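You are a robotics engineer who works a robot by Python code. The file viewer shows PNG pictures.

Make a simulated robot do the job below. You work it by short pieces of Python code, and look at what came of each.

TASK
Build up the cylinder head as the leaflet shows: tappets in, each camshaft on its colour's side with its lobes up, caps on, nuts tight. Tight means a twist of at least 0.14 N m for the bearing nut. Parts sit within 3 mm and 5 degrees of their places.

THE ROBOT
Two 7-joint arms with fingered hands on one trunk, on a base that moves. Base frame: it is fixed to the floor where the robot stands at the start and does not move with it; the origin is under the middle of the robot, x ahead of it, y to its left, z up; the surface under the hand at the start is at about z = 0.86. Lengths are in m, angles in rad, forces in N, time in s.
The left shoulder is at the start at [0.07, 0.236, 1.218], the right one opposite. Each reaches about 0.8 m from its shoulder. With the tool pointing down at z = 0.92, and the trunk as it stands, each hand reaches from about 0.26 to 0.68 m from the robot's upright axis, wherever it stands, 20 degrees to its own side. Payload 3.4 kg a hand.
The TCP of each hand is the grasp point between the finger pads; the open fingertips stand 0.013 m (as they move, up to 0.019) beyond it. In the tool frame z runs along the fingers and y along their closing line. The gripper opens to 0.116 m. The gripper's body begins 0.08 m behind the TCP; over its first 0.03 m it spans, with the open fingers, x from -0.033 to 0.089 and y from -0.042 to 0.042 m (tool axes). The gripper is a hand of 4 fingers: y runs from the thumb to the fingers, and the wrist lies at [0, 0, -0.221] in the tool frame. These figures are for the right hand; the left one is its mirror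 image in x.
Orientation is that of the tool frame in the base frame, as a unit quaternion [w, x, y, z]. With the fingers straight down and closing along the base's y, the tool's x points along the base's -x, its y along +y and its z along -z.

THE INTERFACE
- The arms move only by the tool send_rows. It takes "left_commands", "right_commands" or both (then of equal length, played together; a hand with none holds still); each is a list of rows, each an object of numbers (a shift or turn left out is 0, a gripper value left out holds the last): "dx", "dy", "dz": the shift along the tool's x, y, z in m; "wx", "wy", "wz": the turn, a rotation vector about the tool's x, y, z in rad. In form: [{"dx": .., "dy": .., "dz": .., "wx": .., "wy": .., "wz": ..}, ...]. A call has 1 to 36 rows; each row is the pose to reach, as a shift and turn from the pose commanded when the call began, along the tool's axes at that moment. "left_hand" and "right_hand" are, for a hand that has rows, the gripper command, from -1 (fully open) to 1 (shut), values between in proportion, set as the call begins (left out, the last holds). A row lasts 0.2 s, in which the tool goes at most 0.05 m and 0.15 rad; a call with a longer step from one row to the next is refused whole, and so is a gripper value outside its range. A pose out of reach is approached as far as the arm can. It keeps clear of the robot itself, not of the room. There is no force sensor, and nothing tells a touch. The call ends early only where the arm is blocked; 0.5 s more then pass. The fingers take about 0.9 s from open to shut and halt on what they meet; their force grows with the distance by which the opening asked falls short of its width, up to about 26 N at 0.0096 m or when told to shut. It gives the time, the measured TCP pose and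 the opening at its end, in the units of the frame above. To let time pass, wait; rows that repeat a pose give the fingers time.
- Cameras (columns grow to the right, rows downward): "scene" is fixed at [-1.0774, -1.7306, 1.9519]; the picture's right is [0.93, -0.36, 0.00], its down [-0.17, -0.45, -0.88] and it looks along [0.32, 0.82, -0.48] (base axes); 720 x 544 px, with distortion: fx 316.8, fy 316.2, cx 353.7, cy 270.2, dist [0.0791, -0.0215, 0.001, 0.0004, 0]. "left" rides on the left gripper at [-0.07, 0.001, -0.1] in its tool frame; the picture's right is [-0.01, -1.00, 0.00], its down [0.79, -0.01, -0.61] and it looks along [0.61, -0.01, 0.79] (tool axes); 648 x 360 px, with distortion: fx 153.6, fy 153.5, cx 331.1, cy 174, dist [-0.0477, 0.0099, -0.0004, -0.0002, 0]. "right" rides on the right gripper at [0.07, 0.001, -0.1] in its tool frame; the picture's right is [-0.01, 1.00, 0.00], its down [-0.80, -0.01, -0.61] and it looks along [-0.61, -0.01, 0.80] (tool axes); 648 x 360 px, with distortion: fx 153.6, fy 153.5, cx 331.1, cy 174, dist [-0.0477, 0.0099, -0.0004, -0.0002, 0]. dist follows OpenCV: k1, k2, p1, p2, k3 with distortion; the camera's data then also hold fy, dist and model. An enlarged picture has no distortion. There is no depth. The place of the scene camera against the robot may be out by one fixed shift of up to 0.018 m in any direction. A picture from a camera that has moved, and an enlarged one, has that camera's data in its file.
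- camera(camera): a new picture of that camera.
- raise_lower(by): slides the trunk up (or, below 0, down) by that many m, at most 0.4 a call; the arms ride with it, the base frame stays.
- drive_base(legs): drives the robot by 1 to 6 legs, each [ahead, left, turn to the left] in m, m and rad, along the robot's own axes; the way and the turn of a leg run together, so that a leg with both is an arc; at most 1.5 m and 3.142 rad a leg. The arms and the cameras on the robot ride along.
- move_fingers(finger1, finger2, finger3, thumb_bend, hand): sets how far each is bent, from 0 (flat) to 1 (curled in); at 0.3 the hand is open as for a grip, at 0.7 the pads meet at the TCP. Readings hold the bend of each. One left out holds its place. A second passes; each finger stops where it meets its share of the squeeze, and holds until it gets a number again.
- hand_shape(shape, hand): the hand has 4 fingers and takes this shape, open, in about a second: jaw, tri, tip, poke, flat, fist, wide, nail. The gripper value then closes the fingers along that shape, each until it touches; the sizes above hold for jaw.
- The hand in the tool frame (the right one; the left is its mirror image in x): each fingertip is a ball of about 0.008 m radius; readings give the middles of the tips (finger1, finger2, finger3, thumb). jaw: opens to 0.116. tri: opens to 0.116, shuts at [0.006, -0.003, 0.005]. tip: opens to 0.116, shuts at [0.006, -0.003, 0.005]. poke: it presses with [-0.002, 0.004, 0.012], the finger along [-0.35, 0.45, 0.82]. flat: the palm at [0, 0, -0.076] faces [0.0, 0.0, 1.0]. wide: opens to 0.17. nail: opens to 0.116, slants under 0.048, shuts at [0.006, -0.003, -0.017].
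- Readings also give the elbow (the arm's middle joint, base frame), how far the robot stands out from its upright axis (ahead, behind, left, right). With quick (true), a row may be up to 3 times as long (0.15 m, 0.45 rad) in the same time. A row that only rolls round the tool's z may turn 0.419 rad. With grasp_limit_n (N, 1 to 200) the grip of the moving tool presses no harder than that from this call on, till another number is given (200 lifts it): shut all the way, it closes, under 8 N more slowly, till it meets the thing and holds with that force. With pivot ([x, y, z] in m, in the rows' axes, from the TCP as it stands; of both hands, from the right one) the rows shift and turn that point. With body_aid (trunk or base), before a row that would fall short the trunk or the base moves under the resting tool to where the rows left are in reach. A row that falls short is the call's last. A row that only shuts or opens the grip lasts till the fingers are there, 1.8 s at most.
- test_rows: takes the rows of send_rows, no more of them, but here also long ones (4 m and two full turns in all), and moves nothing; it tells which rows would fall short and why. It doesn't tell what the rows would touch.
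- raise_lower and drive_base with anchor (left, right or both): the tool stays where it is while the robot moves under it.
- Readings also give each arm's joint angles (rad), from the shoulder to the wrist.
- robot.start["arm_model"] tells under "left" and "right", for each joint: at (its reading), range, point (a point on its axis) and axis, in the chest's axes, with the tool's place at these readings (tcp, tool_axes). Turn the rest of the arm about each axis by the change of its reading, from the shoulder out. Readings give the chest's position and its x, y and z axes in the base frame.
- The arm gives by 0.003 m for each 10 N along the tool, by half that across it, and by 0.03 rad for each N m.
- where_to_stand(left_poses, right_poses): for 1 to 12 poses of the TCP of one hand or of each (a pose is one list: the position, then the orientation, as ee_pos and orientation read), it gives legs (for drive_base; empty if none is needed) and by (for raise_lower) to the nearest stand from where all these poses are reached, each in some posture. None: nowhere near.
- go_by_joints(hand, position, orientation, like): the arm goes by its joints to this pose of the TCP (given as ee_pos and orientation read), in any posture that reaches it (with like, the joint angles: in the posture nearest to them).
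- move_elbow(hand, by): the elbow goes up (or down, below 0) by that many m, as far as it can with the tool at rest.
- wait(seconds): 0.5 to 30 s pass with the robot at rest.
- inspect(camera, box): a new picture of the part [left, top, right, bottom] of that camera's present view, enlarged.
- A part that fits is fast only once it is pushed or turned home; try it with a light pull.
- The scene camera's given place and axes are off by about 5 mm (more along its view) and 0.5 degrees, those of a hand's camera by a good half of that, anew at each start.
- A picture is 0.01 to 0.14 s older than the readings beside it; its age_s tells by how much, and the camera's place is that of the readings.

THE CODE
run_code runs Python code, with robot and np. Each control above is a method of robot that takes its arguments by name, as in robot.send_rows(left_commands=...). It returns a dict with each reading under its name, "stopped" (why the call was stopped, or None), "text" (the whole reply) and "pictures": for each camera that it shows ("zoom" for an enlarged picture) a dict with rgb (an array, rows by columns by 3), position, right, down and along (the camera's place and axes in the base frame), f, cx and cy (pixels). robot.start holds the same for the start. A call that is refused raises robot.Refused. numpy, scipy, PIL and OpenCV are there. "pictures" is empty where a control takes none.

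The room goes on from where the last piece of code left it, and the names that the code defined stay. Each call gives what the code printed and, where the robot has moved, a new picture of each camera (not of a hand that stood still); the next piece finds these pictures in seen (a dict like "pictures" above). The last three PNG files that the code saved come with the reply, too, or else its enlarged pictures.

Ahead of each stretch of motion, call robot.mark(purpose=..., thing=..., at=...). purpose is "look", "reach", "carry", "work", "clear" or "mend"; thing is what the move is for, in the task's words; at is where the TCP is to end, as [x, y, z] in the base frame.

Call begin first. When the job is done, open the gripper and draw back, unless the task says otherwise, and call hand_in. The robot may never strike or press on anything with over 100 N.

Request:
begin()

```text
The code runs in /workdir/runs/start0.
time_s: 0.0
left_ee_pos: [0.4769, 0.0009, 1.2315]
left_orientation: [0.0, 0.0, 1.0, 0.0]
left_opening: 0.1158
left_shape: jaw
left_bend: [0.3, 0.3, 0.3, 0.3]
left_fingertips: [[-0.0184, 0.0659, 0.0051], [0.0184, 0.0653, 0.0047], [0.0188, -0.0656, 0.0054], [-0.0193, -0.066, 0.0043]]
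left_joint angles: [1.93, 0.089, -1.292, 1.093, -1.375, 2.0, -0.473]
left_elbow: [0.323, 0.2315, 1.3235]
right_ee_pos: [0.2448, -0.3635, 1.2345]
right_orientation: [0.0, 0.0, 1.0, 0.001]
right_opening: 0.1158
right_shape: jaw
right_bend: [0.3, 0.3, 0.3, 0.3]
right_fingertips: [[0.0185, 0.0658, 0.0045], [-0.019, 0.0656, 0.0044], [-0.0189, -0.066, 0.0054], [0.0192, -0.0664, 0.005]]
right_joint angles: [0.805, 2.253, -0.162, 2.175, -0.737, 1.838, 1.948]
right_elbow: [-0.0342, -0.4494, 1.3583]
trunk travel left (down, up): [-0.725, 0.215]
robot x, y, heading: [-0.0019, 0.0, 0.0]
stands out: [0.572, 0.263, 0.304, 0.528]
chest position: [0.0024, -0.0013, 1.2185]
chest axes: [[1.0, 0.0, -0.0018], [0.0, 1.0, 0.0013], [0.0018, -0.0013, 1.0]]
at 0 s; pictures: scene, right, left
```

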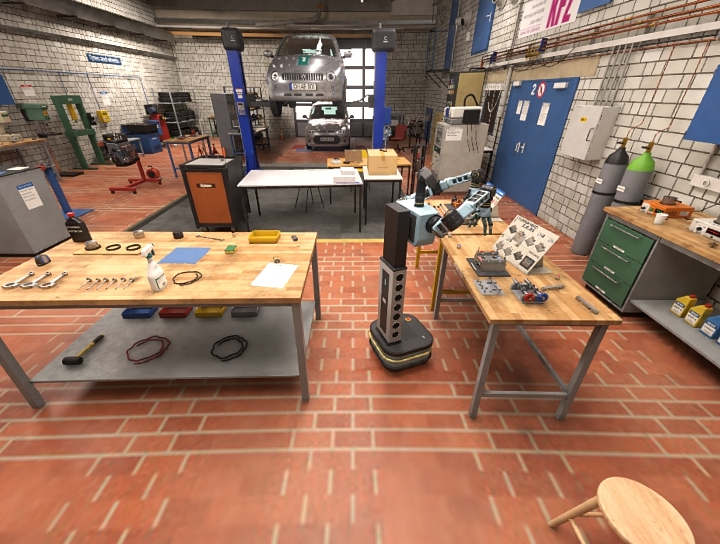

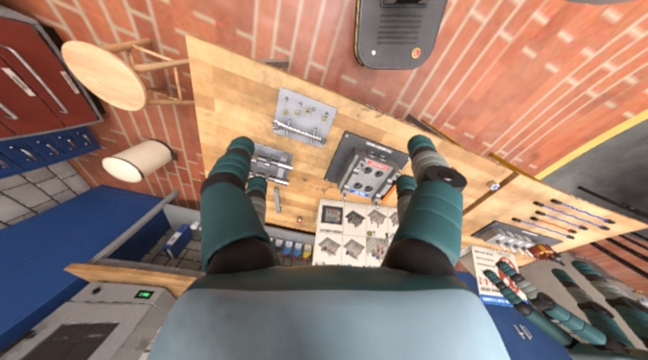

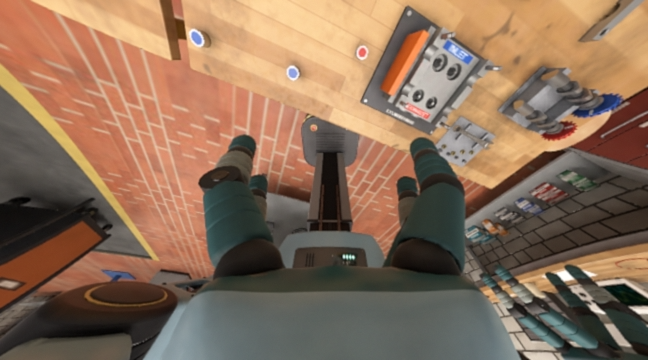

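```python
print(robot.start.keys())
for k,v in robot.start.items():
    if k not in('pictures','text'): print(k, v)
for c,p in robot.start['pictures'].items():
    print(c,{k:(v if k!='rgb' else v.shape) for k,v in p.items()})
r=robot.inspect(camera='scene',box=[450,190,620,320])
r=robot.inspect(camera='right',box=[300,180,420,280])
r=robot.inspect(camera='right',box=[230,70,430,230])
```

```text
dict_keys(['stopped', 'text', 'time_s', 'left_ee_pos', 'left_orientation', 'left_opening', 'left_shape', 'left_bend', 'left_fingertips', 'left_joint angles', 'left_elbow', 'right_ee_pos', 'right_orientation', 'right_opening', 'right_shape', 'right_bend', 'right_fingertips', 'right_joint angles', 'right_elbow', 'trunk travel left (down, up)', 'robot x, y, heading', 'stands out', 'chest position', 'chest axes', 'pictures', 'arm_model'])
stopped None
time_s 0.0
left_ee_pos [0.4769, 0.0009, 1.2315]
left_orientation [0.0, 0.0, 1.0, 0.0]
left_opening 0.1158
left_shape jaw
left_bend [0.3, 0.3, 0.3, 0.3]
left_fingertips [[-0.0184, 0.0659, 0.0051], [0.0184, 0.0653, 0.0047], [0.0188, -0.0656, 0.0054], [-0.0193, -0.066, 0.0043]]
left_joint angles [1.93, 0.089, -1.292, 1.093, -1.375, 2.0, -0.473]
left_elbow [0.323, 0.2315, 1.3235]
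right_ee_pos [0.2448, -0.3635, 1.2345]
right_orientation [0.0, 0.0, 1.0, 0.001]
right_opening 0.1158
right_shape jaw
right_bend [0.3, 0.3, 0.3, 0.3]
right_fingertips [[0.0185, 0.0658, 0.0045], [-0.019, 0.0656, 0.0044], [-0.0189, -0.066, 0.0054], [0.0192, -0.0664, 0.005]]
right_joint angles [0.805, 2.253, -0.162, 2.175, -0.737, 1.838, 1.948]
right_elbow [-0.0342, -0.4494, 1.3583]
trunk travel left (down, up) [-0.725, 0.215]
robot x, y, heading [-0.0019, 0.0, 0.0]
stands out [0.572, 0.263, 0.304, 0.528]
chest position [0.0024, -0.0013, 1.2185]
chest axes [[1.0, 0.0, -0.0018], [0.0, 1.0, 0.0013], [0.0018, -0.0013, 1.0]]
arm_model {'left': {'at': [1.92999, 0.08866, -1.29085, 1.09205, -1.3748, 2.0005, -0.47368], 'range': [[-1.15192, 2.96706], [-0.40143, 2.56563], [-2.56563, 2.56563], [0.03491, 2.51327], [-2.86234, 2.86234], [-2.00713, 2.00713], [-3.00197, 3.00197]], 'point': [[0.0678, 0.1708, 0.0], [0.0678, 0.2377, -0.0001], [0.1442, 0.245, 0.0288], [0.3221, 0.2346, 0.1044], [0.3862, 0.171, 0.1502], [0.4715, 0.0042, 0.2368], [0.4717, 0.0041, 0.1818]], 'axis': [[0.0, -1.0, 0.0013], [-0.3532, 0.0013, 0.9355], [-0.9319, -0.089, -0.3517], [0.3623, -0.2765, -0.8901], [-0.4134, 0.8083, -0.4193], [0.8899, 0.4561, 0.0018], [-0.003, 0.0018, 1.0]], 'slides': [False, False, False, False, False, False, False], 'tcp': [0.4722, 0.0038, 0.0154], 'tool_axes': [[-1.0, 0.0001, -0.003], [0.0001, 1.0, -0.0018], [0.003, -0.0018, -1.0]]}, 'right': {'at': [0.80372, 2.25392, -0.16301, 2.17468, -0.73705, 1.83731, 1.94796], 'range': [[-1.15192, 2.96706], [-0.40143, 2.56563], [-2.56563, 2.56563], [0.03491, 2.51327], [-2.86234, 2.86234], [-2.00713, 2.00713], [-3.00197, 3.00197]], 'point': [[0.0678, -0.1675, 0.0004], [0.0678, -0.2344, 0.0005], [0.0304, -0.298, 0.0365], [-0.0346, -0.4493, 0.1383], [0.0543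, -0.4346, 0.1846], [0.2392, -0.3611, 0.2394], [0.2393, -0.3612, 0.1844]], 'axis': [[0.0, -1.0, 0.0013], [-0.6927, -0.001, -0.7213], [-0.4553, -0.775, 0.4383], [-0.4396, 0.6238, 0.6462], [0.8959, 0.3564, 0.2653], [-0.3691, 0.9294, -0.0023], [0.0028, -0.0014, -1.0]], 'slides': [False, False, False, False, False, False, False], 'tcp': [0.2398, -0.3614, 0.0179], 'tool_axes': [[-1.0, -0.0008, -0.0028], [-0.0008, 1.0, -0.0014], [0.0028, -0.0014, -1.0]]}}
scene {'position': array([-1.0774, -1.7306,  1.9519]), 'right': array([ 0.9322, -0.362 ,  0.    ]), 'down': array([-0.1739, -0.4479, -0.877 ]), 'along': array([ 0.3175,  0.8175, -0.4805]), 'f': 316.8, 'cx': 353.7, 'cy': 270.2, 'fy': 316.2, 'dist': array([ 0.0791, -0.0215,  0.001 ,  0.0004,  0.    ]), 'model': 'radial', 'age_s': 0.093, 'rgb': (544, 720, 3)}
right {'position': array([ 0.1726, -0.3656,  1.3341]), 'right': array([0.0079, 1.    , 0.0018]), 'down': array([ 0.7945, -0.0074,  0.6072]), 'along': array([ 0.6072, -0.0034, -0.7945]), 'f': 153.6, 'cx': 331.1, 'cy': 174.0, 'fy': 153.5, 'dist': array([-0.0477,  0.0099, -0.0004, -0.0002,  0.    ]), 'model': 'radial', 'age_s': 0.052, 'rgb': (360, 648, 3)}
left {'position': array([0.5475, 0.0015, 1.3307]), 'right': array([ 0.0088, -1.    , -0.0021]), 'down': array([-0.7943, -0.0083,  0.6074]), 'along': array([-0.6074, -0.0036, -0.7944]), 'f': 153.6, 'cx': 331.1, 'cy': 174.0, 'fy': 153.5, 'dist': array([-0.0477,  0.0099, -0.0004, -0.0002,  0.    ]), 'model': 'radial', 'age_s': 0.051, 'rgb': (360, 648, 3)}
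at 0 s; pictures: 002_zoom.png, 003_zoom.png, 004_zoom.png
```

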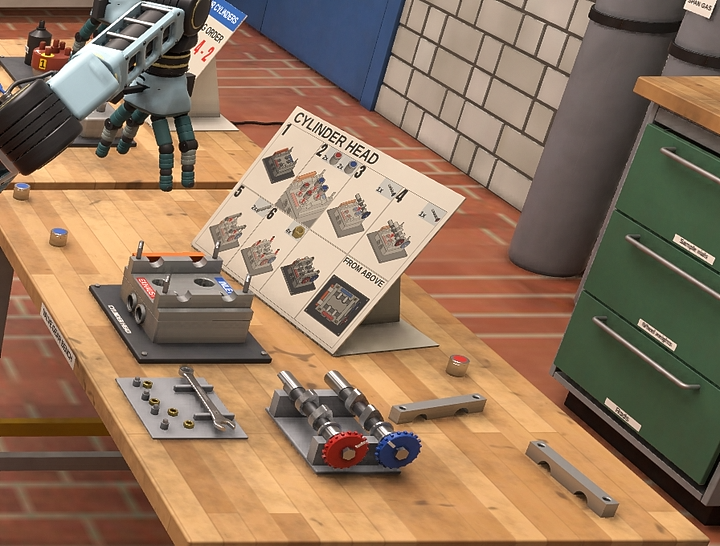

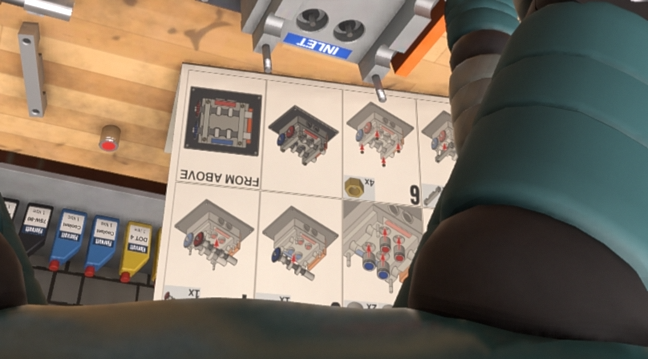

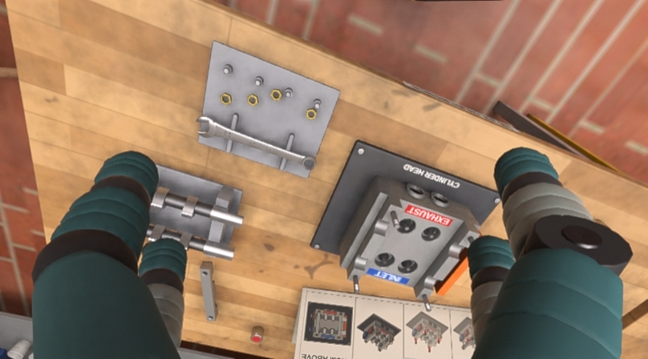

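```python
import os
from PIL import Image
def zoom(cam,box,name=None,rot=0,scale=1.5):
    r=robot.inspect(camera=cam,box=box)
    p=r['pictures']['zoom']
    if name:
        im=Image.fromarray(p['rgb'])
        if rot: im=im.rotate(rot,expand=True)
        if scale!=1: im=im.resize((int(im.width*scale),int(im.height*scale)),Image.LANCZOS)
        im.save(name)
    return p
p=zoom('scene',[492,210,564,278],'a.png')
p=zoom('scene',[500,215,545,255],'b.png')
p=zoom('right',[310,195,400,270],'c.png',180)
print({k:(v if k!='rgb' else v.shape) for k,v in p.items()})
```

```text
{'position': array([ 0.1726, -0.3656,  1.3341]), 'right': array([0.0079, 1.    , 0.0018]), 'down': array([ 0.7945, -0.0074,  0.6072]), 'along': array([ 0.6072, -0.0034, -0.7945]), 'f': 709.5, 'cx': 210.0, 'cy': -97.1, 'age_s': 0.052, 'rgb': (359, 648, 3)}
at 0 s; pictures: a.png, b.png, c.png
```

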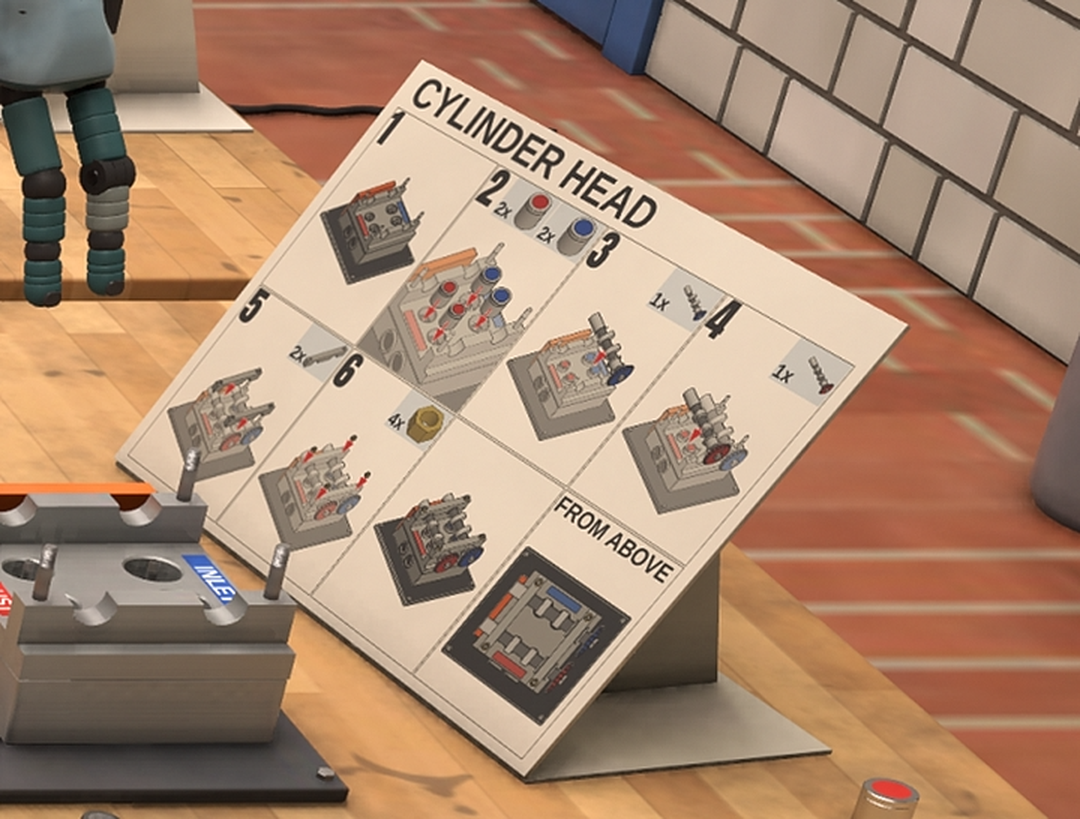

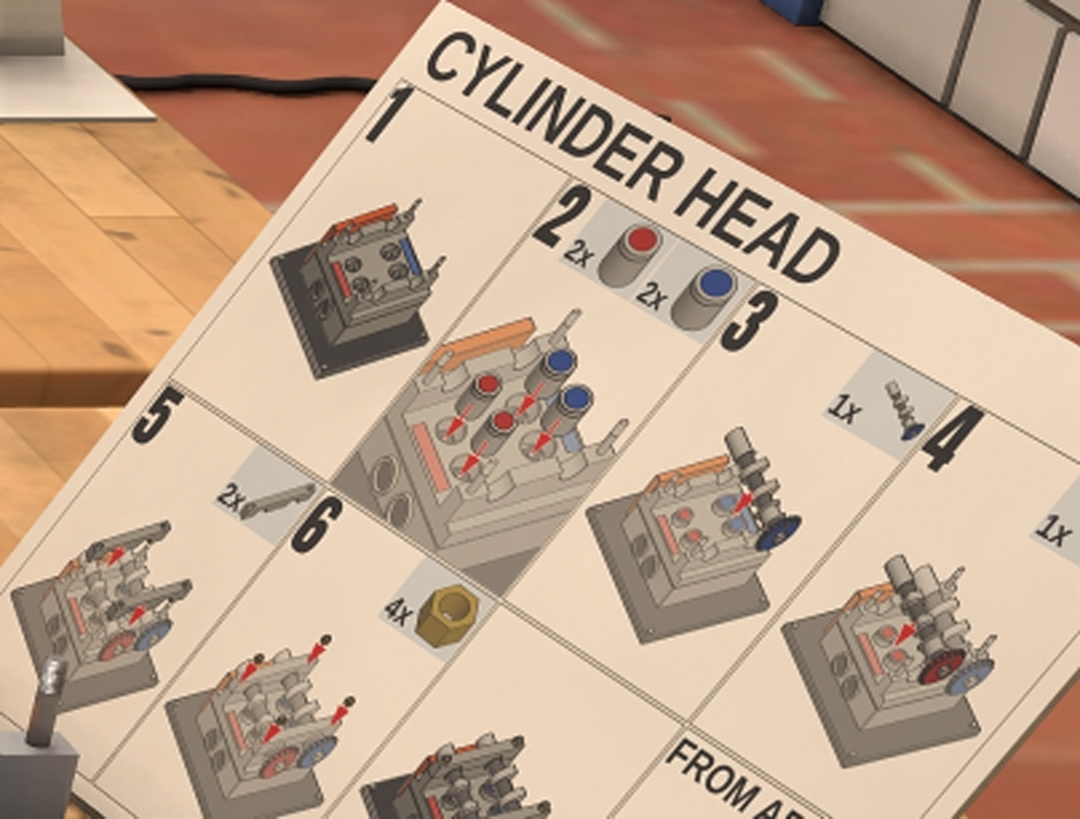

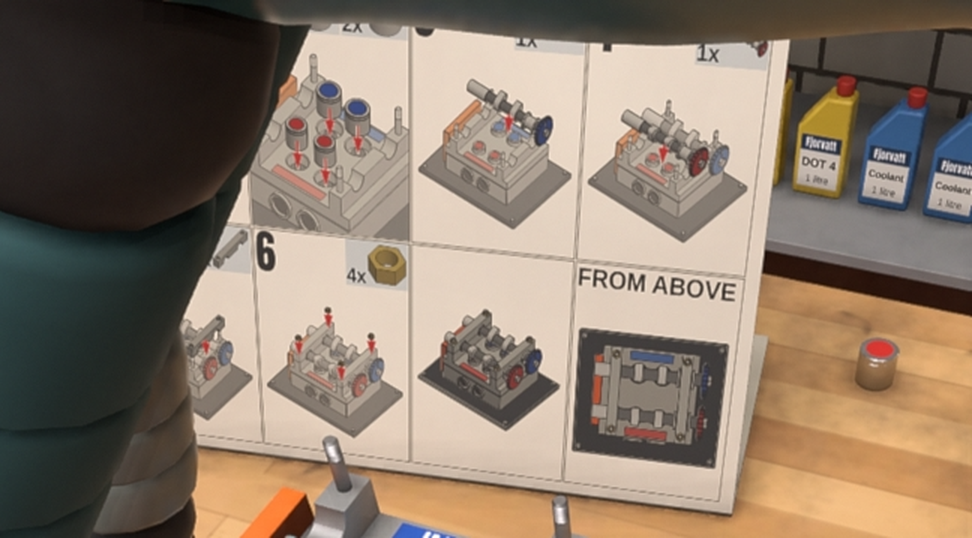

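```python
Z={}
Z['s_head']=zoom('scene',[466,238,516,282],'a.png')
Z['s_nut']=zoom('scene',[472,270,516,302],'b.png')
Z['s_cam']=zoom('scene',[508,272,556,308],'c.png')
```

```text
at 0 s; pictures: a.png, b.png, c.png
```

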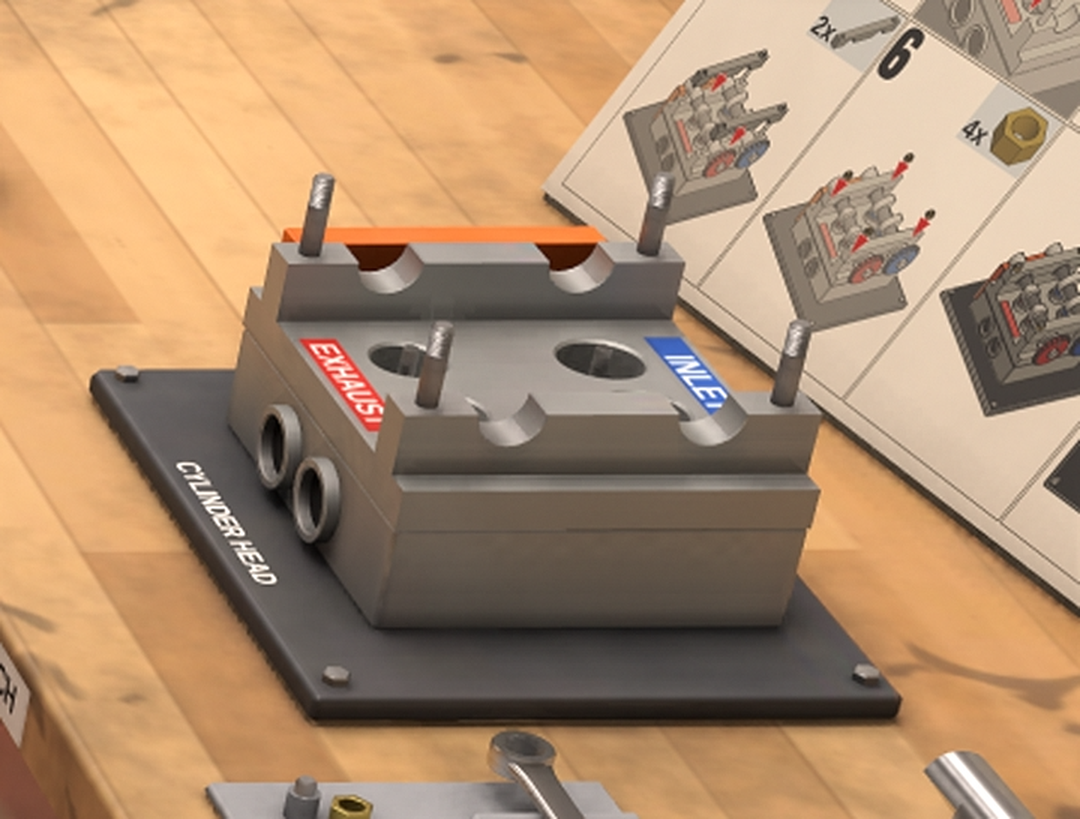

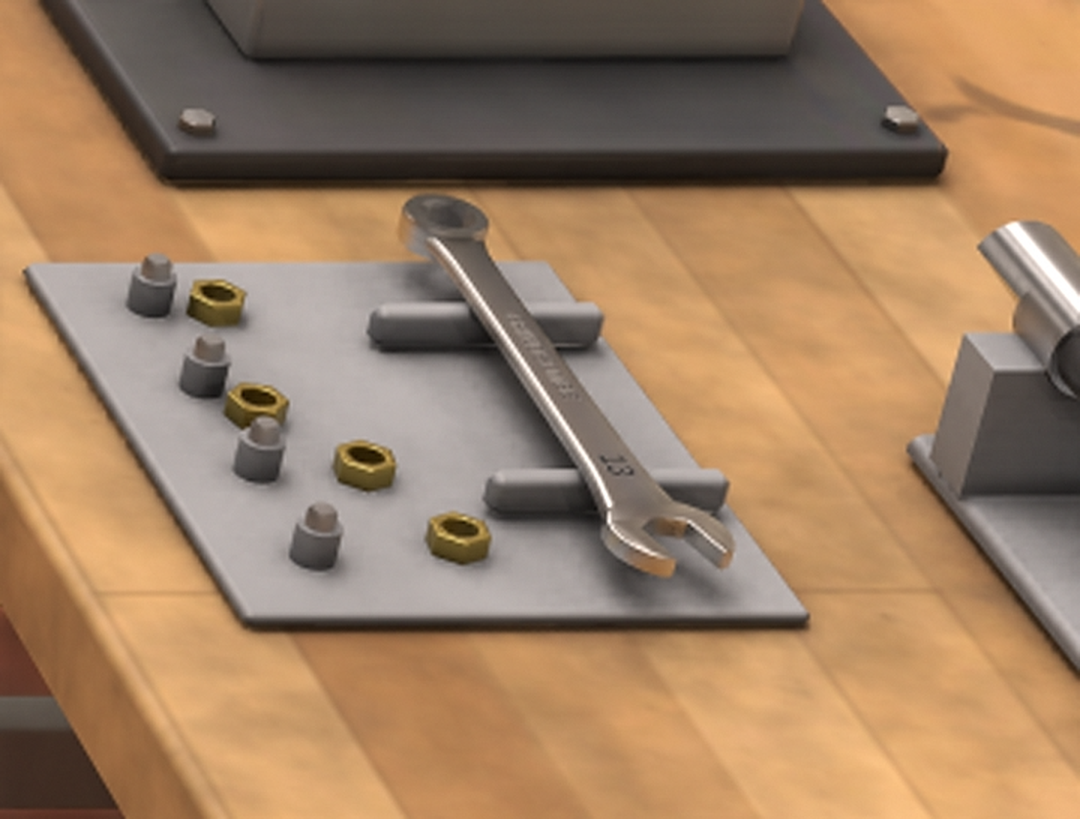

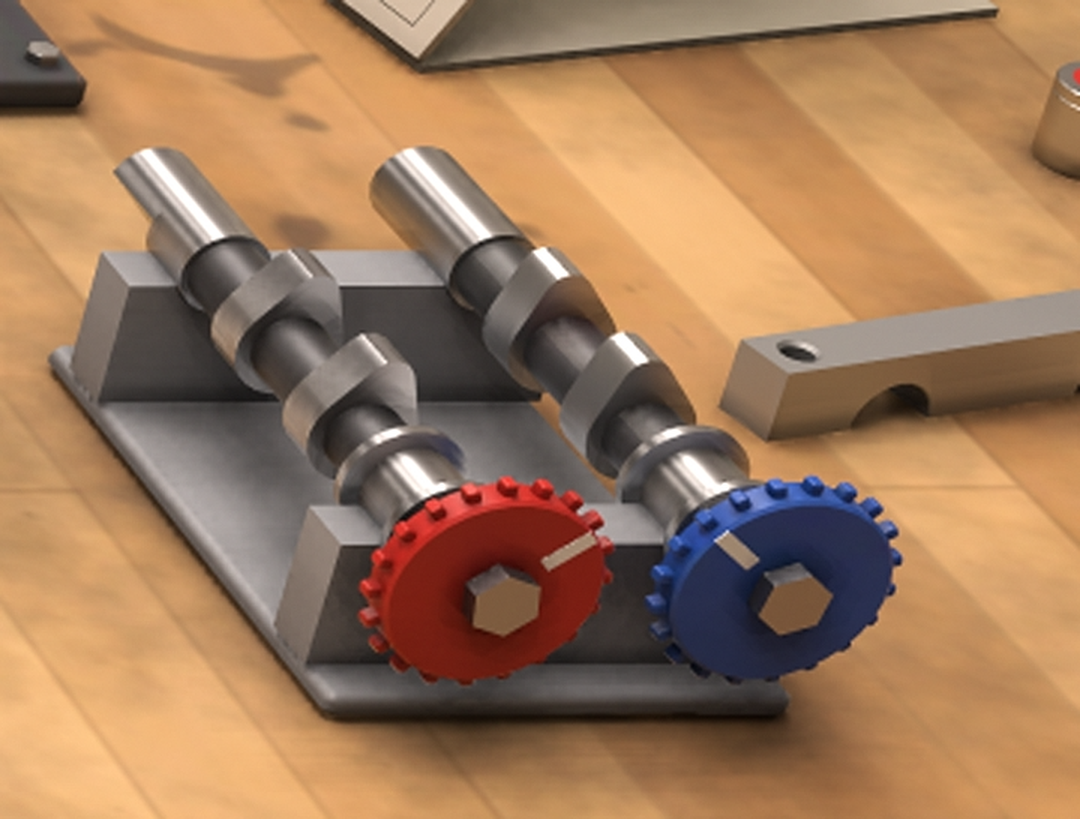

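```python
Z['l_head']=zoom('left',[370,10,510,130],'a.png')
Z['r_nut']=zoom('right',[270,85,340,145],'b.png')
Z['r_head']=zoom('right',[320,125,415,205],'c.png')
```

```text
at 0 s; pictures: a.png, b.png, c.png
```

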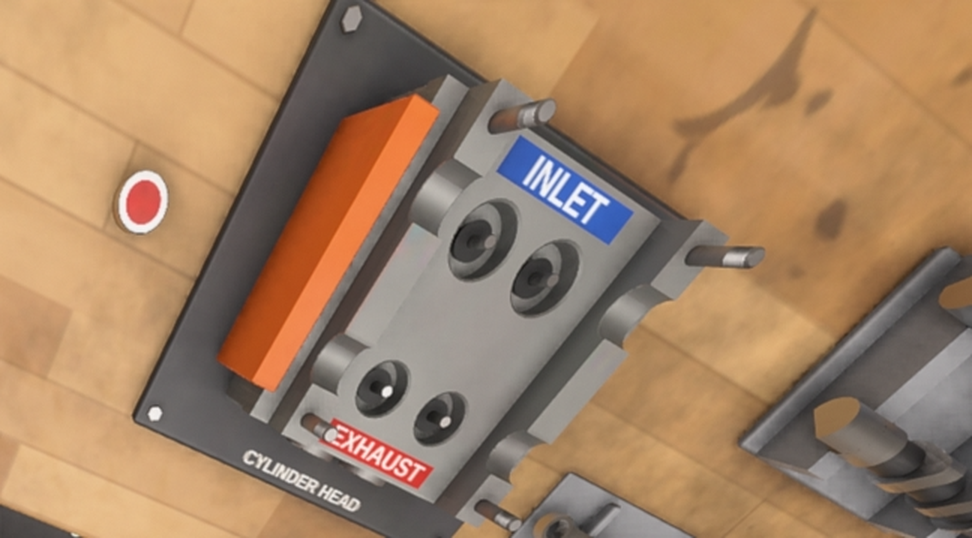

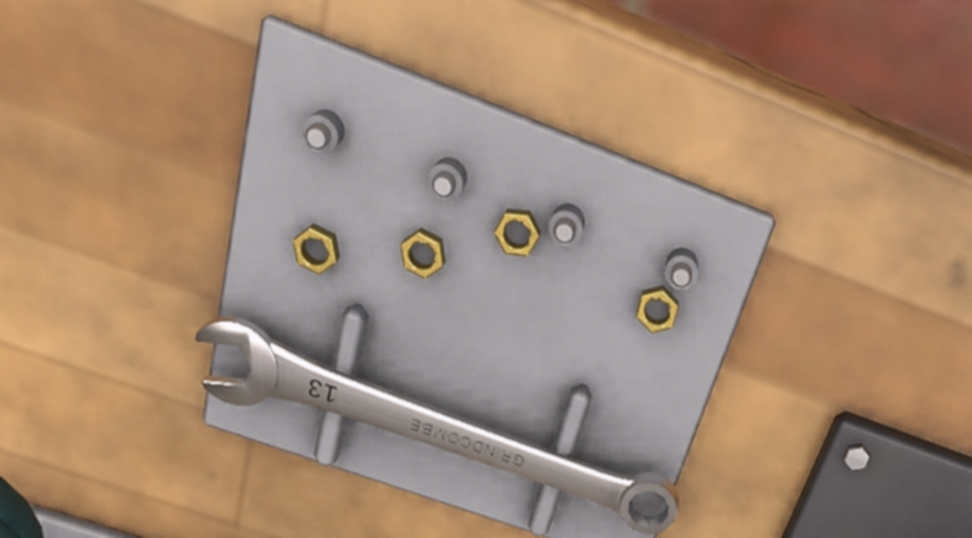

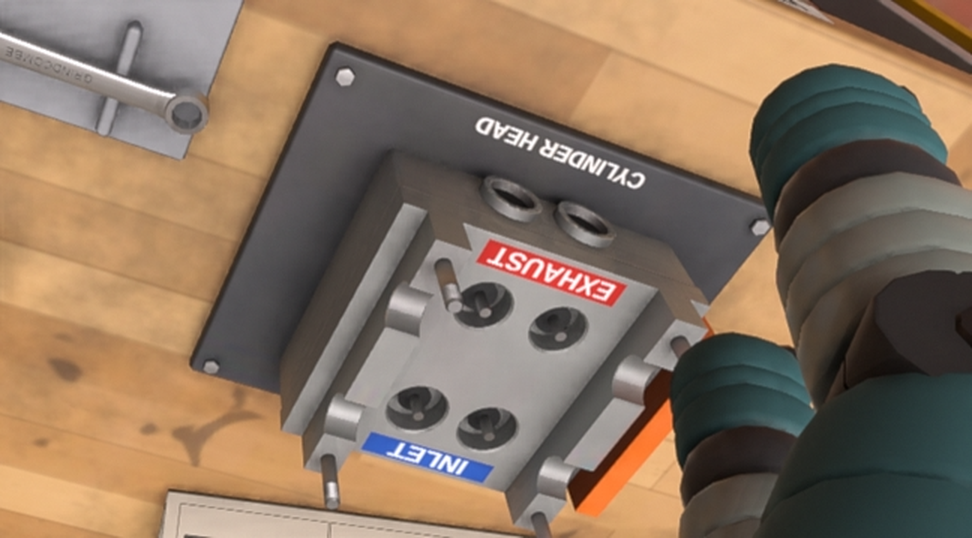

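```python
import cv2
from scipy.spatial.transform import Rotation as Rot
from scipy.optimize import least_squares
np.set_printoptions(precision=4,suppress=True,linewidth=160)
def ray(p,u,v,s=1.0):
    u=(u+0.5)/s-0.5; v=(v+0.5)/s-0.5
    if 'dist' in p:
        K=np.array([[p['f'],0,p['cx']],[0,p['fy'],p['cy']],[0,0,1]])
        x,y=cv2.undistortPoints(np.array([[[u,v]]],float),K,np.array(p['dist']))[0,0]
    else:
        x=(u-p['cx'])/p['f']; y=(v-p['cy'])/p['f']
    d=np.array(p['along'])+x*np.array(p['right'])+y*np.array(p['down'])
    return np.array(p['position'],float),d/np.linalg.norm(d)
def onz(p,u,v,z,s=1.0):
    o,d=ray(p,u,v,s); return o+d*(z-o[2])/d[2]
def tri(rs):
    A=np.zeros((3,3));b=np.zeros(3)
    for o,d in rs:
        M=np.eye(3)-np.outer(d,d);A+=M;b+=M@o
    x=np.linalg.solve(A,b)
    return x,np.array([np.linalg.norm(np.cross(x-o,d)) for o,d in rs])
def proj(p,X,s=1.0):
    X=np.atleast_2d(X)-np.array(p['position'])
    c=np.stack([X@p['right'],X@p['down'],X@p['along']],1)
    if 'dist' in p:
        K=np.array([[p['f'],0,p['cx']],[0,p['fy'],p['cy']],[0,0,1]])
        uv=cv2.projectPoints(c,np.zeros(3),np.zeros(3),K,np.array(p['dist']))[0][:,0]
    else:
        uv=np.stack([c[:,0]/c[:,2]*p['f']+p['cx'],c[:,1]/c[:,2]*p['f']+p['cy']],1)
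    return (uv+0.5)*s-0.5
obs={
'tipA':{'s_head':(323,178),'l_head':(330,435)},
'tipB':{'s_head':(662,177),'l_head':(547,110)},
'tipC':{'s_head':(443,326),'l_head':(514,522),'r_head':(454,305)},
'tipD':{'s_head':(799,325),'l_head':(757,257),'r_head':(333,502)},
'baseA':{'s_head':(311,252),'l_head':(311,424),'r_head':(679,345)},
'baseB':{'s_head':(649,251),'l_head':(495,123),'r_head':(539,518)},
'baseC':{'s_head':(427,403),'l_head':(483,508),'r_head':(443,265)},
'baseD':{'s_head':(784,402),'l_head':(692,256),'r_head':(329,460)},
'boltA':{'s_head':(127,371),'l_head':(155,413),'r_head':(760,227)},
'boltC':{'s_head':(336,673),'r_head':(345,77)},
'boltD':{'s_head':(866,672),'r_head':(211,367)},
'boreA':{'l_head':(383,387),'r_head':(558,328)},
'boreB':{'s_head':(601,358),'l_head':(482,239),'r_head':(487,429)},
'boreC':{'l_head':(441,418),'r_head':(483,304)},
'boreD':{'l_head':(545,277),'r_head':(417,407)},
}
for k,o in obs.items():
    x,e=tri([ray(Z[c],*uv,1.5) for c,uv in o.items()])
    s=f"{k} {x} {e*1000}"
    if 'l_head' in o and 'r_head' in o:
        x2,e2=tri([ray(Z[c],*o[c],1.5) for c in('l_head','r_head')]); s+=f"  LR {x2} {e2*1000}"
    print(s)
```

```text
tipA [ 0.4754 -0.1459  1.0156] [0.1772 0.1772]
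tipB [ 0.5877 -0.1926  1.016 ] [4.2188 4.2188]
tipC [ 0.4257 -0.2691  1.0032] [13.9759  8.0491 14.1443]  LR [ 0.4257 -0.2756  0.9851] [1.0292 1.0292]
tipD [ 0.5409 -0.3148  1.0045] [13.914   7.3487 13.1934]  LR [ 0.5431 -0.3218  0.9878] [0.817 0.817]
baseA [ 0.468  -0.1574  0.9773] [12.5933  5.5581 13.661 ]  LR [ 0.4686 -0.1609  0.9597] [0.7682 0.7682]
baseB [ 0.5847 -0.2014  0.9766] [13.5283  6.4277 13.7419]  LR [ 0.588  -0.2055  0.9581] [1.3792 1.3792]
baseC [ 0.424  -0.2702  0.9749] [12.496   7.6253 13.0456]  LR [ 0.4239 -0.276   0.9572] [1.1162 1.1162]
baseD [ 0.5415 -0.3146  0.9744] [13.5012  8.0464 12.5837]  LR [ 0.5434 -0.3209  0.9571] [1.8869 1.8869]
boltA [ 0.4547 -0.0919  0.8989] [12.8654  6.4936 14.6848]  LR [ 0.4562 -0.0933  0.8766] [0.2175 0.2175]
boltC [ 0.3536 -0.3216  0.919 ] [1.1783 1.1783]
boltD [ 0.5258 -0.3859  0.9146] [6.8214 6.8214]
boreA [ 0.4814 -0.2082  0.9297] [0.1911 0.1911]  LR [ 0.4814 -0.2082  0.9297] [0.1911 0.1911]
boreB [ 0.5453 -0.2286  0.9509] [13.6409  7.0347 14.7127]  LR [ 0.5484 -0.2339  0.9303] [1.0294 1.0294]
boreC [ 0.4659 -0.2477  0.9299] [0.4703 0.4703]  LR [ 0.4659 -0.2477  0.9299] [0.4703 0.4703]
boreD [ 0.533  -0.2734  0.9298] [0.6875 0.6875]  LR [ 0.533  -0.2734  0.9298] [0.6875 0.6875]
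at 0 s; pictures: none, as the robot has not moved
```

```python
Z['l_tap']=zoom('left',[180,10,380,100],'a.png')
Z['s_cap']=zoom('scene',[535,262,607,322],'b.png')
Z['s_tap']=zoom('scene',[440,215,490,255],'c.png')
```

```text
at 0 s; pictures: a.png, b.png, c.png
```

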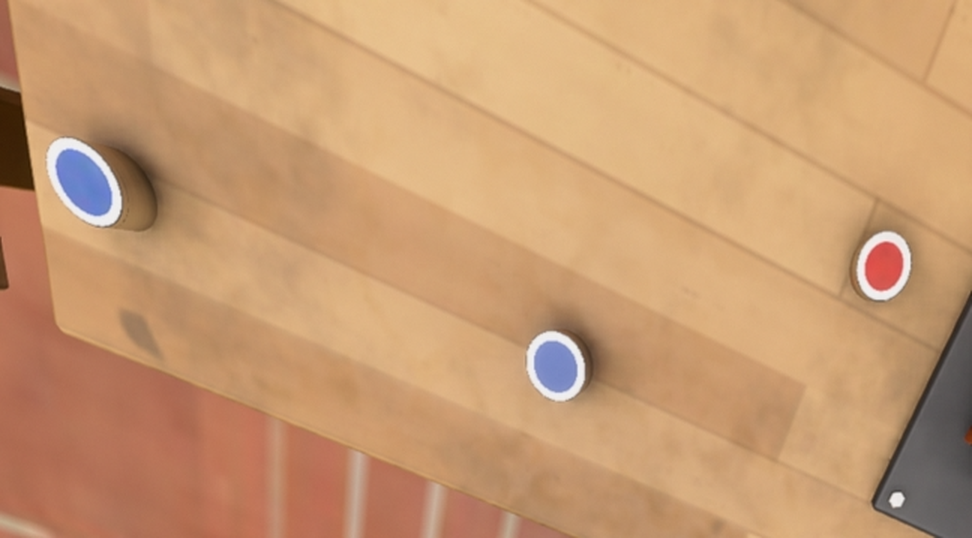

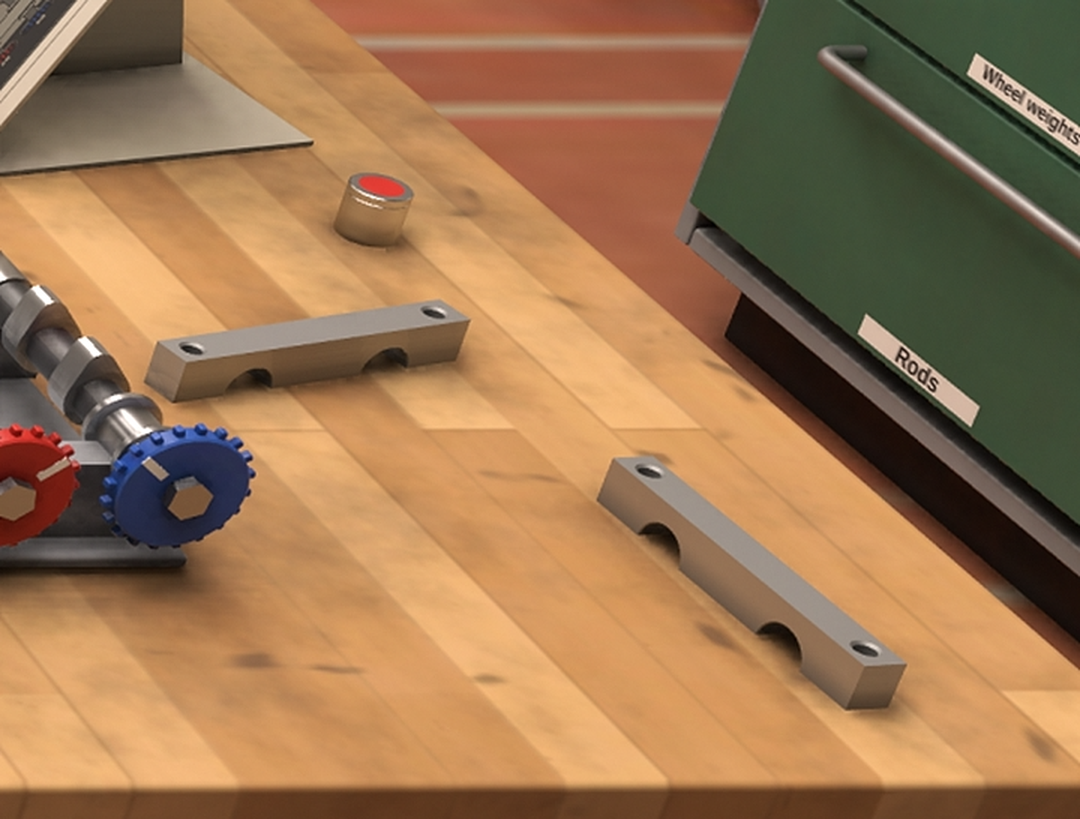

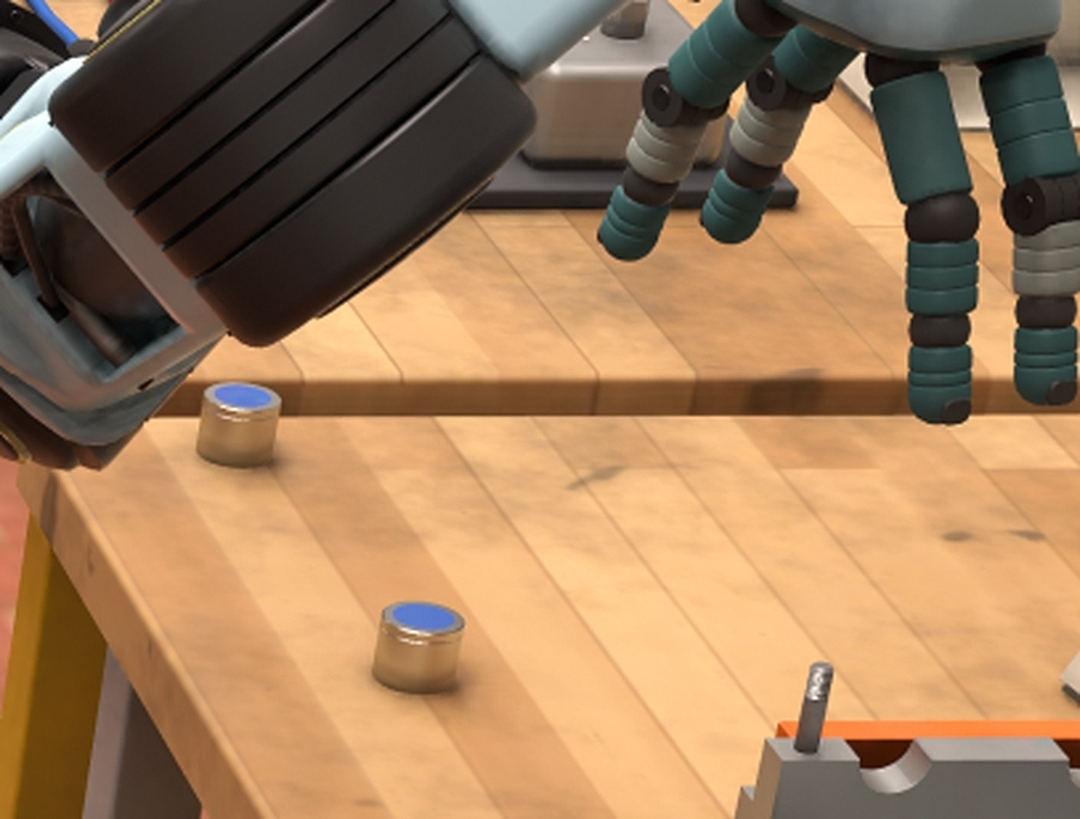

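```python
Z['l_cam']=zoom('left',[495,55,635,150],'a.png')
Z['r_cam']=zoom('right',[240,140,320,230],'b.png')
Z['l_nut']=zoom('left',[425,110,505,175],'c.png')
```

```text
at 0 s; pictures: a.png, b.png, c.png
```

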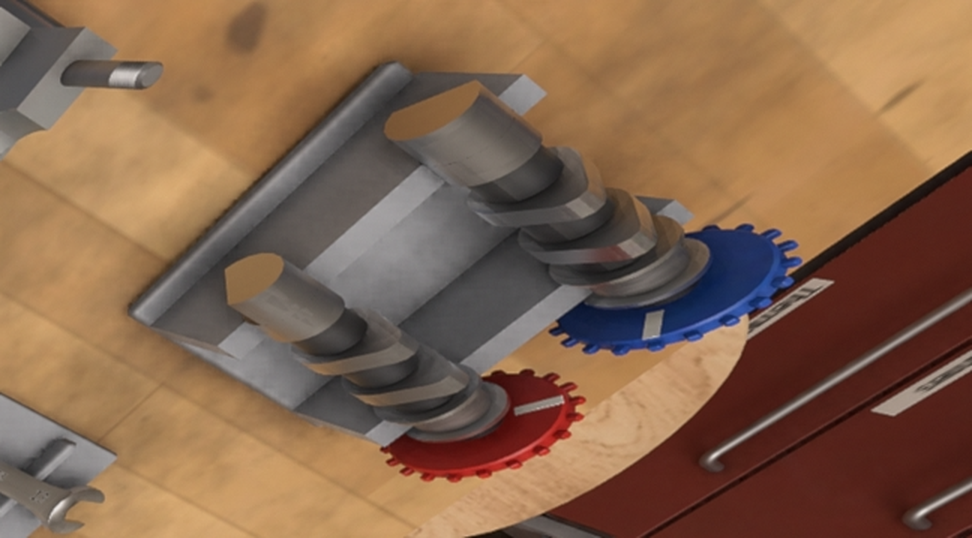

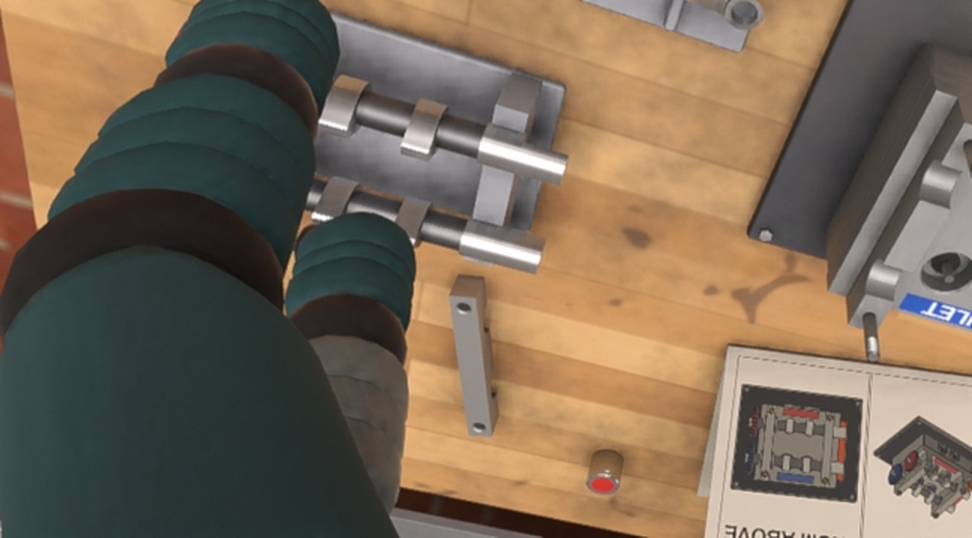

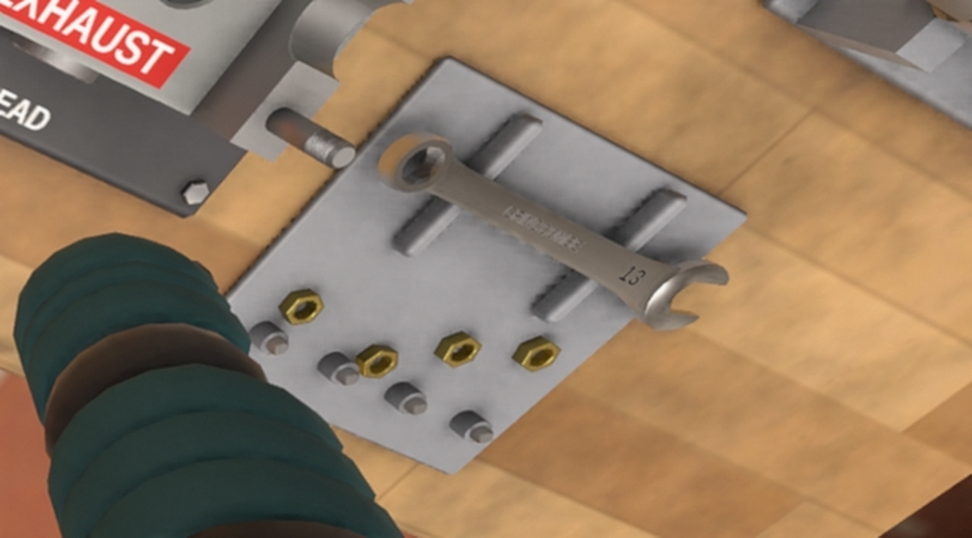

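```python
obs.update({
'n1':{'s_nut':(217,291),'r_nut':(657,311),'l_nut':(304,307)},
'n2':{'s_nut':(257,395),'r_nut':(517,233),'l_nut':(379,362)},
'n3':{'s_nut':(365,453),'r_nut':(423,255),'l_nut':(460,350)},
'n4':{'s_nut':(459,524),'r_nut':(316,250),'l_nut':(539,355)},
'p1':{'s_nut':(156,259),'r_nut':(681,275),'l_nut':(279,345)},
'p2':{'s_nut':(210,340),'r_nut':(564,231),'l_nut':(349,376)},
'p3':{'s_nut':(265,423),'r_nut':(443,186),'l_nut':(417,406)},
'p4':{'s_nut':(322,509),'r_nut':(316,137),'l_nut':(483,434)},
'b1':{'l_tap':(85,182),'s_tap':(242,396)},
'b2':{'l_tap':(556,366),'s_tap':(423,617)},
'r2':{'s_cap':(382,186),'r_cam':(602,485)},
'c1a':{'s_cap':(192,348),'r_cam':(465,307)},
'c1b':{'s_cap':(434,312),'r_cam':(479,428)},
})
obs['boltC']['l_nut']=(196,192)
obs['boltA']['l_tap']=(897,499)
obs['boltD']['r_cam']=(766,235)
def corr(p,dv):
    q=dict(p);R=Rot.from_rotvec(dv[3:]).as_matrix()
    q['position']=np.array(p['position'])+dv[:3]
    for k in('right','down','along'): q[k]=R@np.array(p[k])
    return q
names=list(obs)
X0=np.array([tri([ray(Z[c],*uv,1.5) for c,uv in obs[k].items()])[0] for k in names])
def res(x):
    cv={'s':x[0:6],'l':x[6:12],'r':x[12:18]};X=x[18:].reshape(-1,3)
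    C={c:corr(Z[c],cv[c[0]]) for c in Z}
    r=[]
    for k,Xi in zip(names,X):
        for c,uv in obs[k].items(): r+=list((proj(C[c],Xi,1.5)[0]-uv)/1.5)
    r+=list(x[0:3]/0.015)+list(x[3:6]/0.009)+list(x[6:9]/0.002)+list(x[9:12]/0.004)+list(x[12:15]/0.002)+list(x[15:18]/0.004)
    return np.array(r)
s=least_squares(res,np.r_[np.zeros(18),X0.ravel()],x_scale=0.001)
print(s.x[:18].reshape(3,6),np.sqrt(np.mean(s.fun**2)),np.abs(s.fun).max())
P=dict(zip(names,s.x[18:].reshape(-1,3)))
cv0={'s':s.x[0:6],'l':s.x[6:12],'r':s.x[12:18]}
ZC={c:corr(Z[c],cv0[c[0]]) for c in Z}
for k in names: print(k,P[k])
for a,b in [('tipA','tipB'),('tipC','tipD'),('tipA','tipC'),('tipB','tipD'),('c1a','c1b'),('boreA','boreB'),('boreC','boreD'),('boreA','boreC'),('boreB','boreD')]:
    d=P[b]-P[a];print(a,b,np.linalg.norm(d),np.degrees(np.arctan2(d[1],d[0])))
```

```text
[[-0.0022 -0.0047 -0.0163 -0.0051  0.0039 -0.002 ]
 [-0.0001  0.0001  0.0016 -0.0037  0.0017  0.0043]
 [ 0.0001 -0.     -0.0013  0.0005  0.0015 -0.0044]] 0.5449224489118892 1.6931637877351022
tipA [ 0.4687 -0.1619  0.9875]
tipB [ 0.588  -0.2083  0.9878]
tipC [ 0.4246 -0.2776  0.9867]
tipD [ 0.543  -0.3241  0.9876]
baseA [ 0.4682 -0.1635  0.9583]
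baseB [ 0.5881 -0.2081  0.9567]
baseC [ 0.4234 -0.2785  0.9572]
baseD [ 0.5435 -0.3238  0.9562]
boltA [ 0.4553 -0.0956  0.8774]
boltC [ 0.369  -0.3173  0.8773]
boltD [ 0.546  -0.3858  0.877 ]
boreA [ 0.4808 -0.2105  0.9299]
boreB [ 0.5479 -0.2358  0.9313]
boreC [ 0.4653 -0.25    0.9303]
boreD [ 0.5328 -0.2758  0.9295]
n1 [ 0.3175 -0.3869  0.873 ]
n2 [ 0.2918 -0.432   0.8729]
n3 [ 0.2983 -0.4639  0.8728]
n4 [ 0.2964 -0.4991  0.873 ]
p1 [ 0.3035 -0.3782  0.8808]
p2 [ 0.2892 -0.4155  0.8806]
p3 [ 0.275  -0.4526  0.8805]
p4 [ 0.2605 -0.4899  0.8804]
b1 [0.5863 0.3008 0.8899]
b2 [0.5188 0.0944 0.8891]
r2 [ 0.798  -0.5266  0.8886]
c1a [ 0.6029 -0.5948  0.8831]
c1b [ 0.7291 -0.6128  0.8841]
tipA tipB 0.12806049814671186 -21.22415573213473
tipC tipD 0.12720076666843405 -21.454149482612088
tipA tipC 0.12382379471774003 -110.8512754141083
tipB tipD 0.12432963007869613 -111.25068542065071
c1a c1b 0.12744741240869764 -8.10512052912731
boreA boreB 0.0716817886848288 -20.666671273913703
boreC boreD 0.07231296537348168 -20.9535164017701
boreA boreC 0.042365558569005465 -111.55083185080174
boreB boreD 0.04275791019375504 -110.68469967879302
at 0 s; pictures: none, as the robot has not moved
```

```python
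yaw=np.radians(-21.1)
Hc=np.mean([P[k] for k in('tipA','tipB','tipC','tipD')],0);Hc[2]=0
def Rz(a): return Rot.from_rotvec([0,0,a]).as_matrix()
RH=Rz(yaw)
def toH(X): return (np.array(X)-Hc)@RH
def frH(X): return np.array(X)@RH.T+Hc
for k in names: print(k,toH(P[k]))
def ortho(p,center,z,size=0.2,res=0.0003,R=None,name=None):
    R=RH if R is None else R
    n=int(size/res);g=(np.arange(n)-(n-1)/2)*res
    # picture up = +x', picture left = +y'
    xx,yy=np.meshgrid(-g,-g,indexing='ij')
    X=np.stack([xx.ravel(),yy.ravel(),0*xx.ravel()],1)@R.T+np.array([center[0],center[1],z])
    uv=proj(p,X).astype(np.float32).reshape(n,n,2)
    im=cv2.remap(p['rgb'],uv[...,0],uv[...,1],cv2.INTER_CUBIC)
    if name: Image.fromarray(im).save(name)
    return im
ims=[ortho(ZC['l_tap'],P['b1'],0.889,0.05,0.000125),ortho(ZC['l_tap'],P['b2'],0.889,0.05,0.000125),ortho(ZC['l_head'],onz(ZC['l_head'],143,202,0.889,1.5),0.889,0.05,0.000125)]
Image.fromarray(np.hstack(ims)).save('a.png')
print('r1',onz(ZC['l_head'],143,202,0.889,1.5))
ims=[ortho(ZC[c],Hc,0.930,0.2,0.0003) for c in('l_head','r_head')]
Image.fromarray(np.hstack(ims)).save('b.png')
ims=[ortho(ZC[c],Hc,0.957,0.2,0.0003) for c in('l_head','s_head')]
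Image.fromarray(np.hstack(ims)).save('c.png')
```

```text
tipA [-0.0641  0.0622  0.9875]
tipB [0.064  0.0619 0.9878]
tipC [-0.0635 -0.0616  0.9867]
tipD [ 0.0637 -0.0624  0.9876]
baseA [-0.0639  0.0605  0.9583]
baseB [0.064  0.062  0.9567]
baseC [-0.0643 -0.0629  0.9572]
baseD [ 0.0641 -0.0619  0.9562]
boltA [-0.1004  0.1192  0.8774]
boltC [-0.1011 -0.1186  0.8773]
boltD [ 0.0887 -0.1189  0.877 ]
boreA [-0.0352  0.0212  0.9299]
boreB [0.0365 0.0217 0.9313]
boreC [-0.0355 -0.0212  0.9303]
boreD [ 0.0368 -0.021   0.9295]
n1 [-0.1241 -0.2022  0.873 ]
n2 [-0.1319 -0.2535  0.8729]
n3 [-0.1144 -0.2809  0.8728]
n4 [-0.1034 -0.3144  0.873 ]
p1 [-0.1403 -0.199   0.8808]
p2 [-0.1402 -0.239   0.8806]
p3 [-0.1401 -0.2788  0.8805]
p4 [-0.1402 -0.3188  0.8804]
b1 [-0.121   0.5362  0.8899]
b2 [-0.1095  0.3194  0.8891]
r2 [ 0.3744 -0.1595  0.8886]
c1a [ 0.217  -0.2934  0.8831]
c1b [ 0.3412 -0.2648  0.8841]
r1 [ 0.5615 -0.0707  0.889 ]
at 0 s; pictures: a.png, b.png, c.png
```

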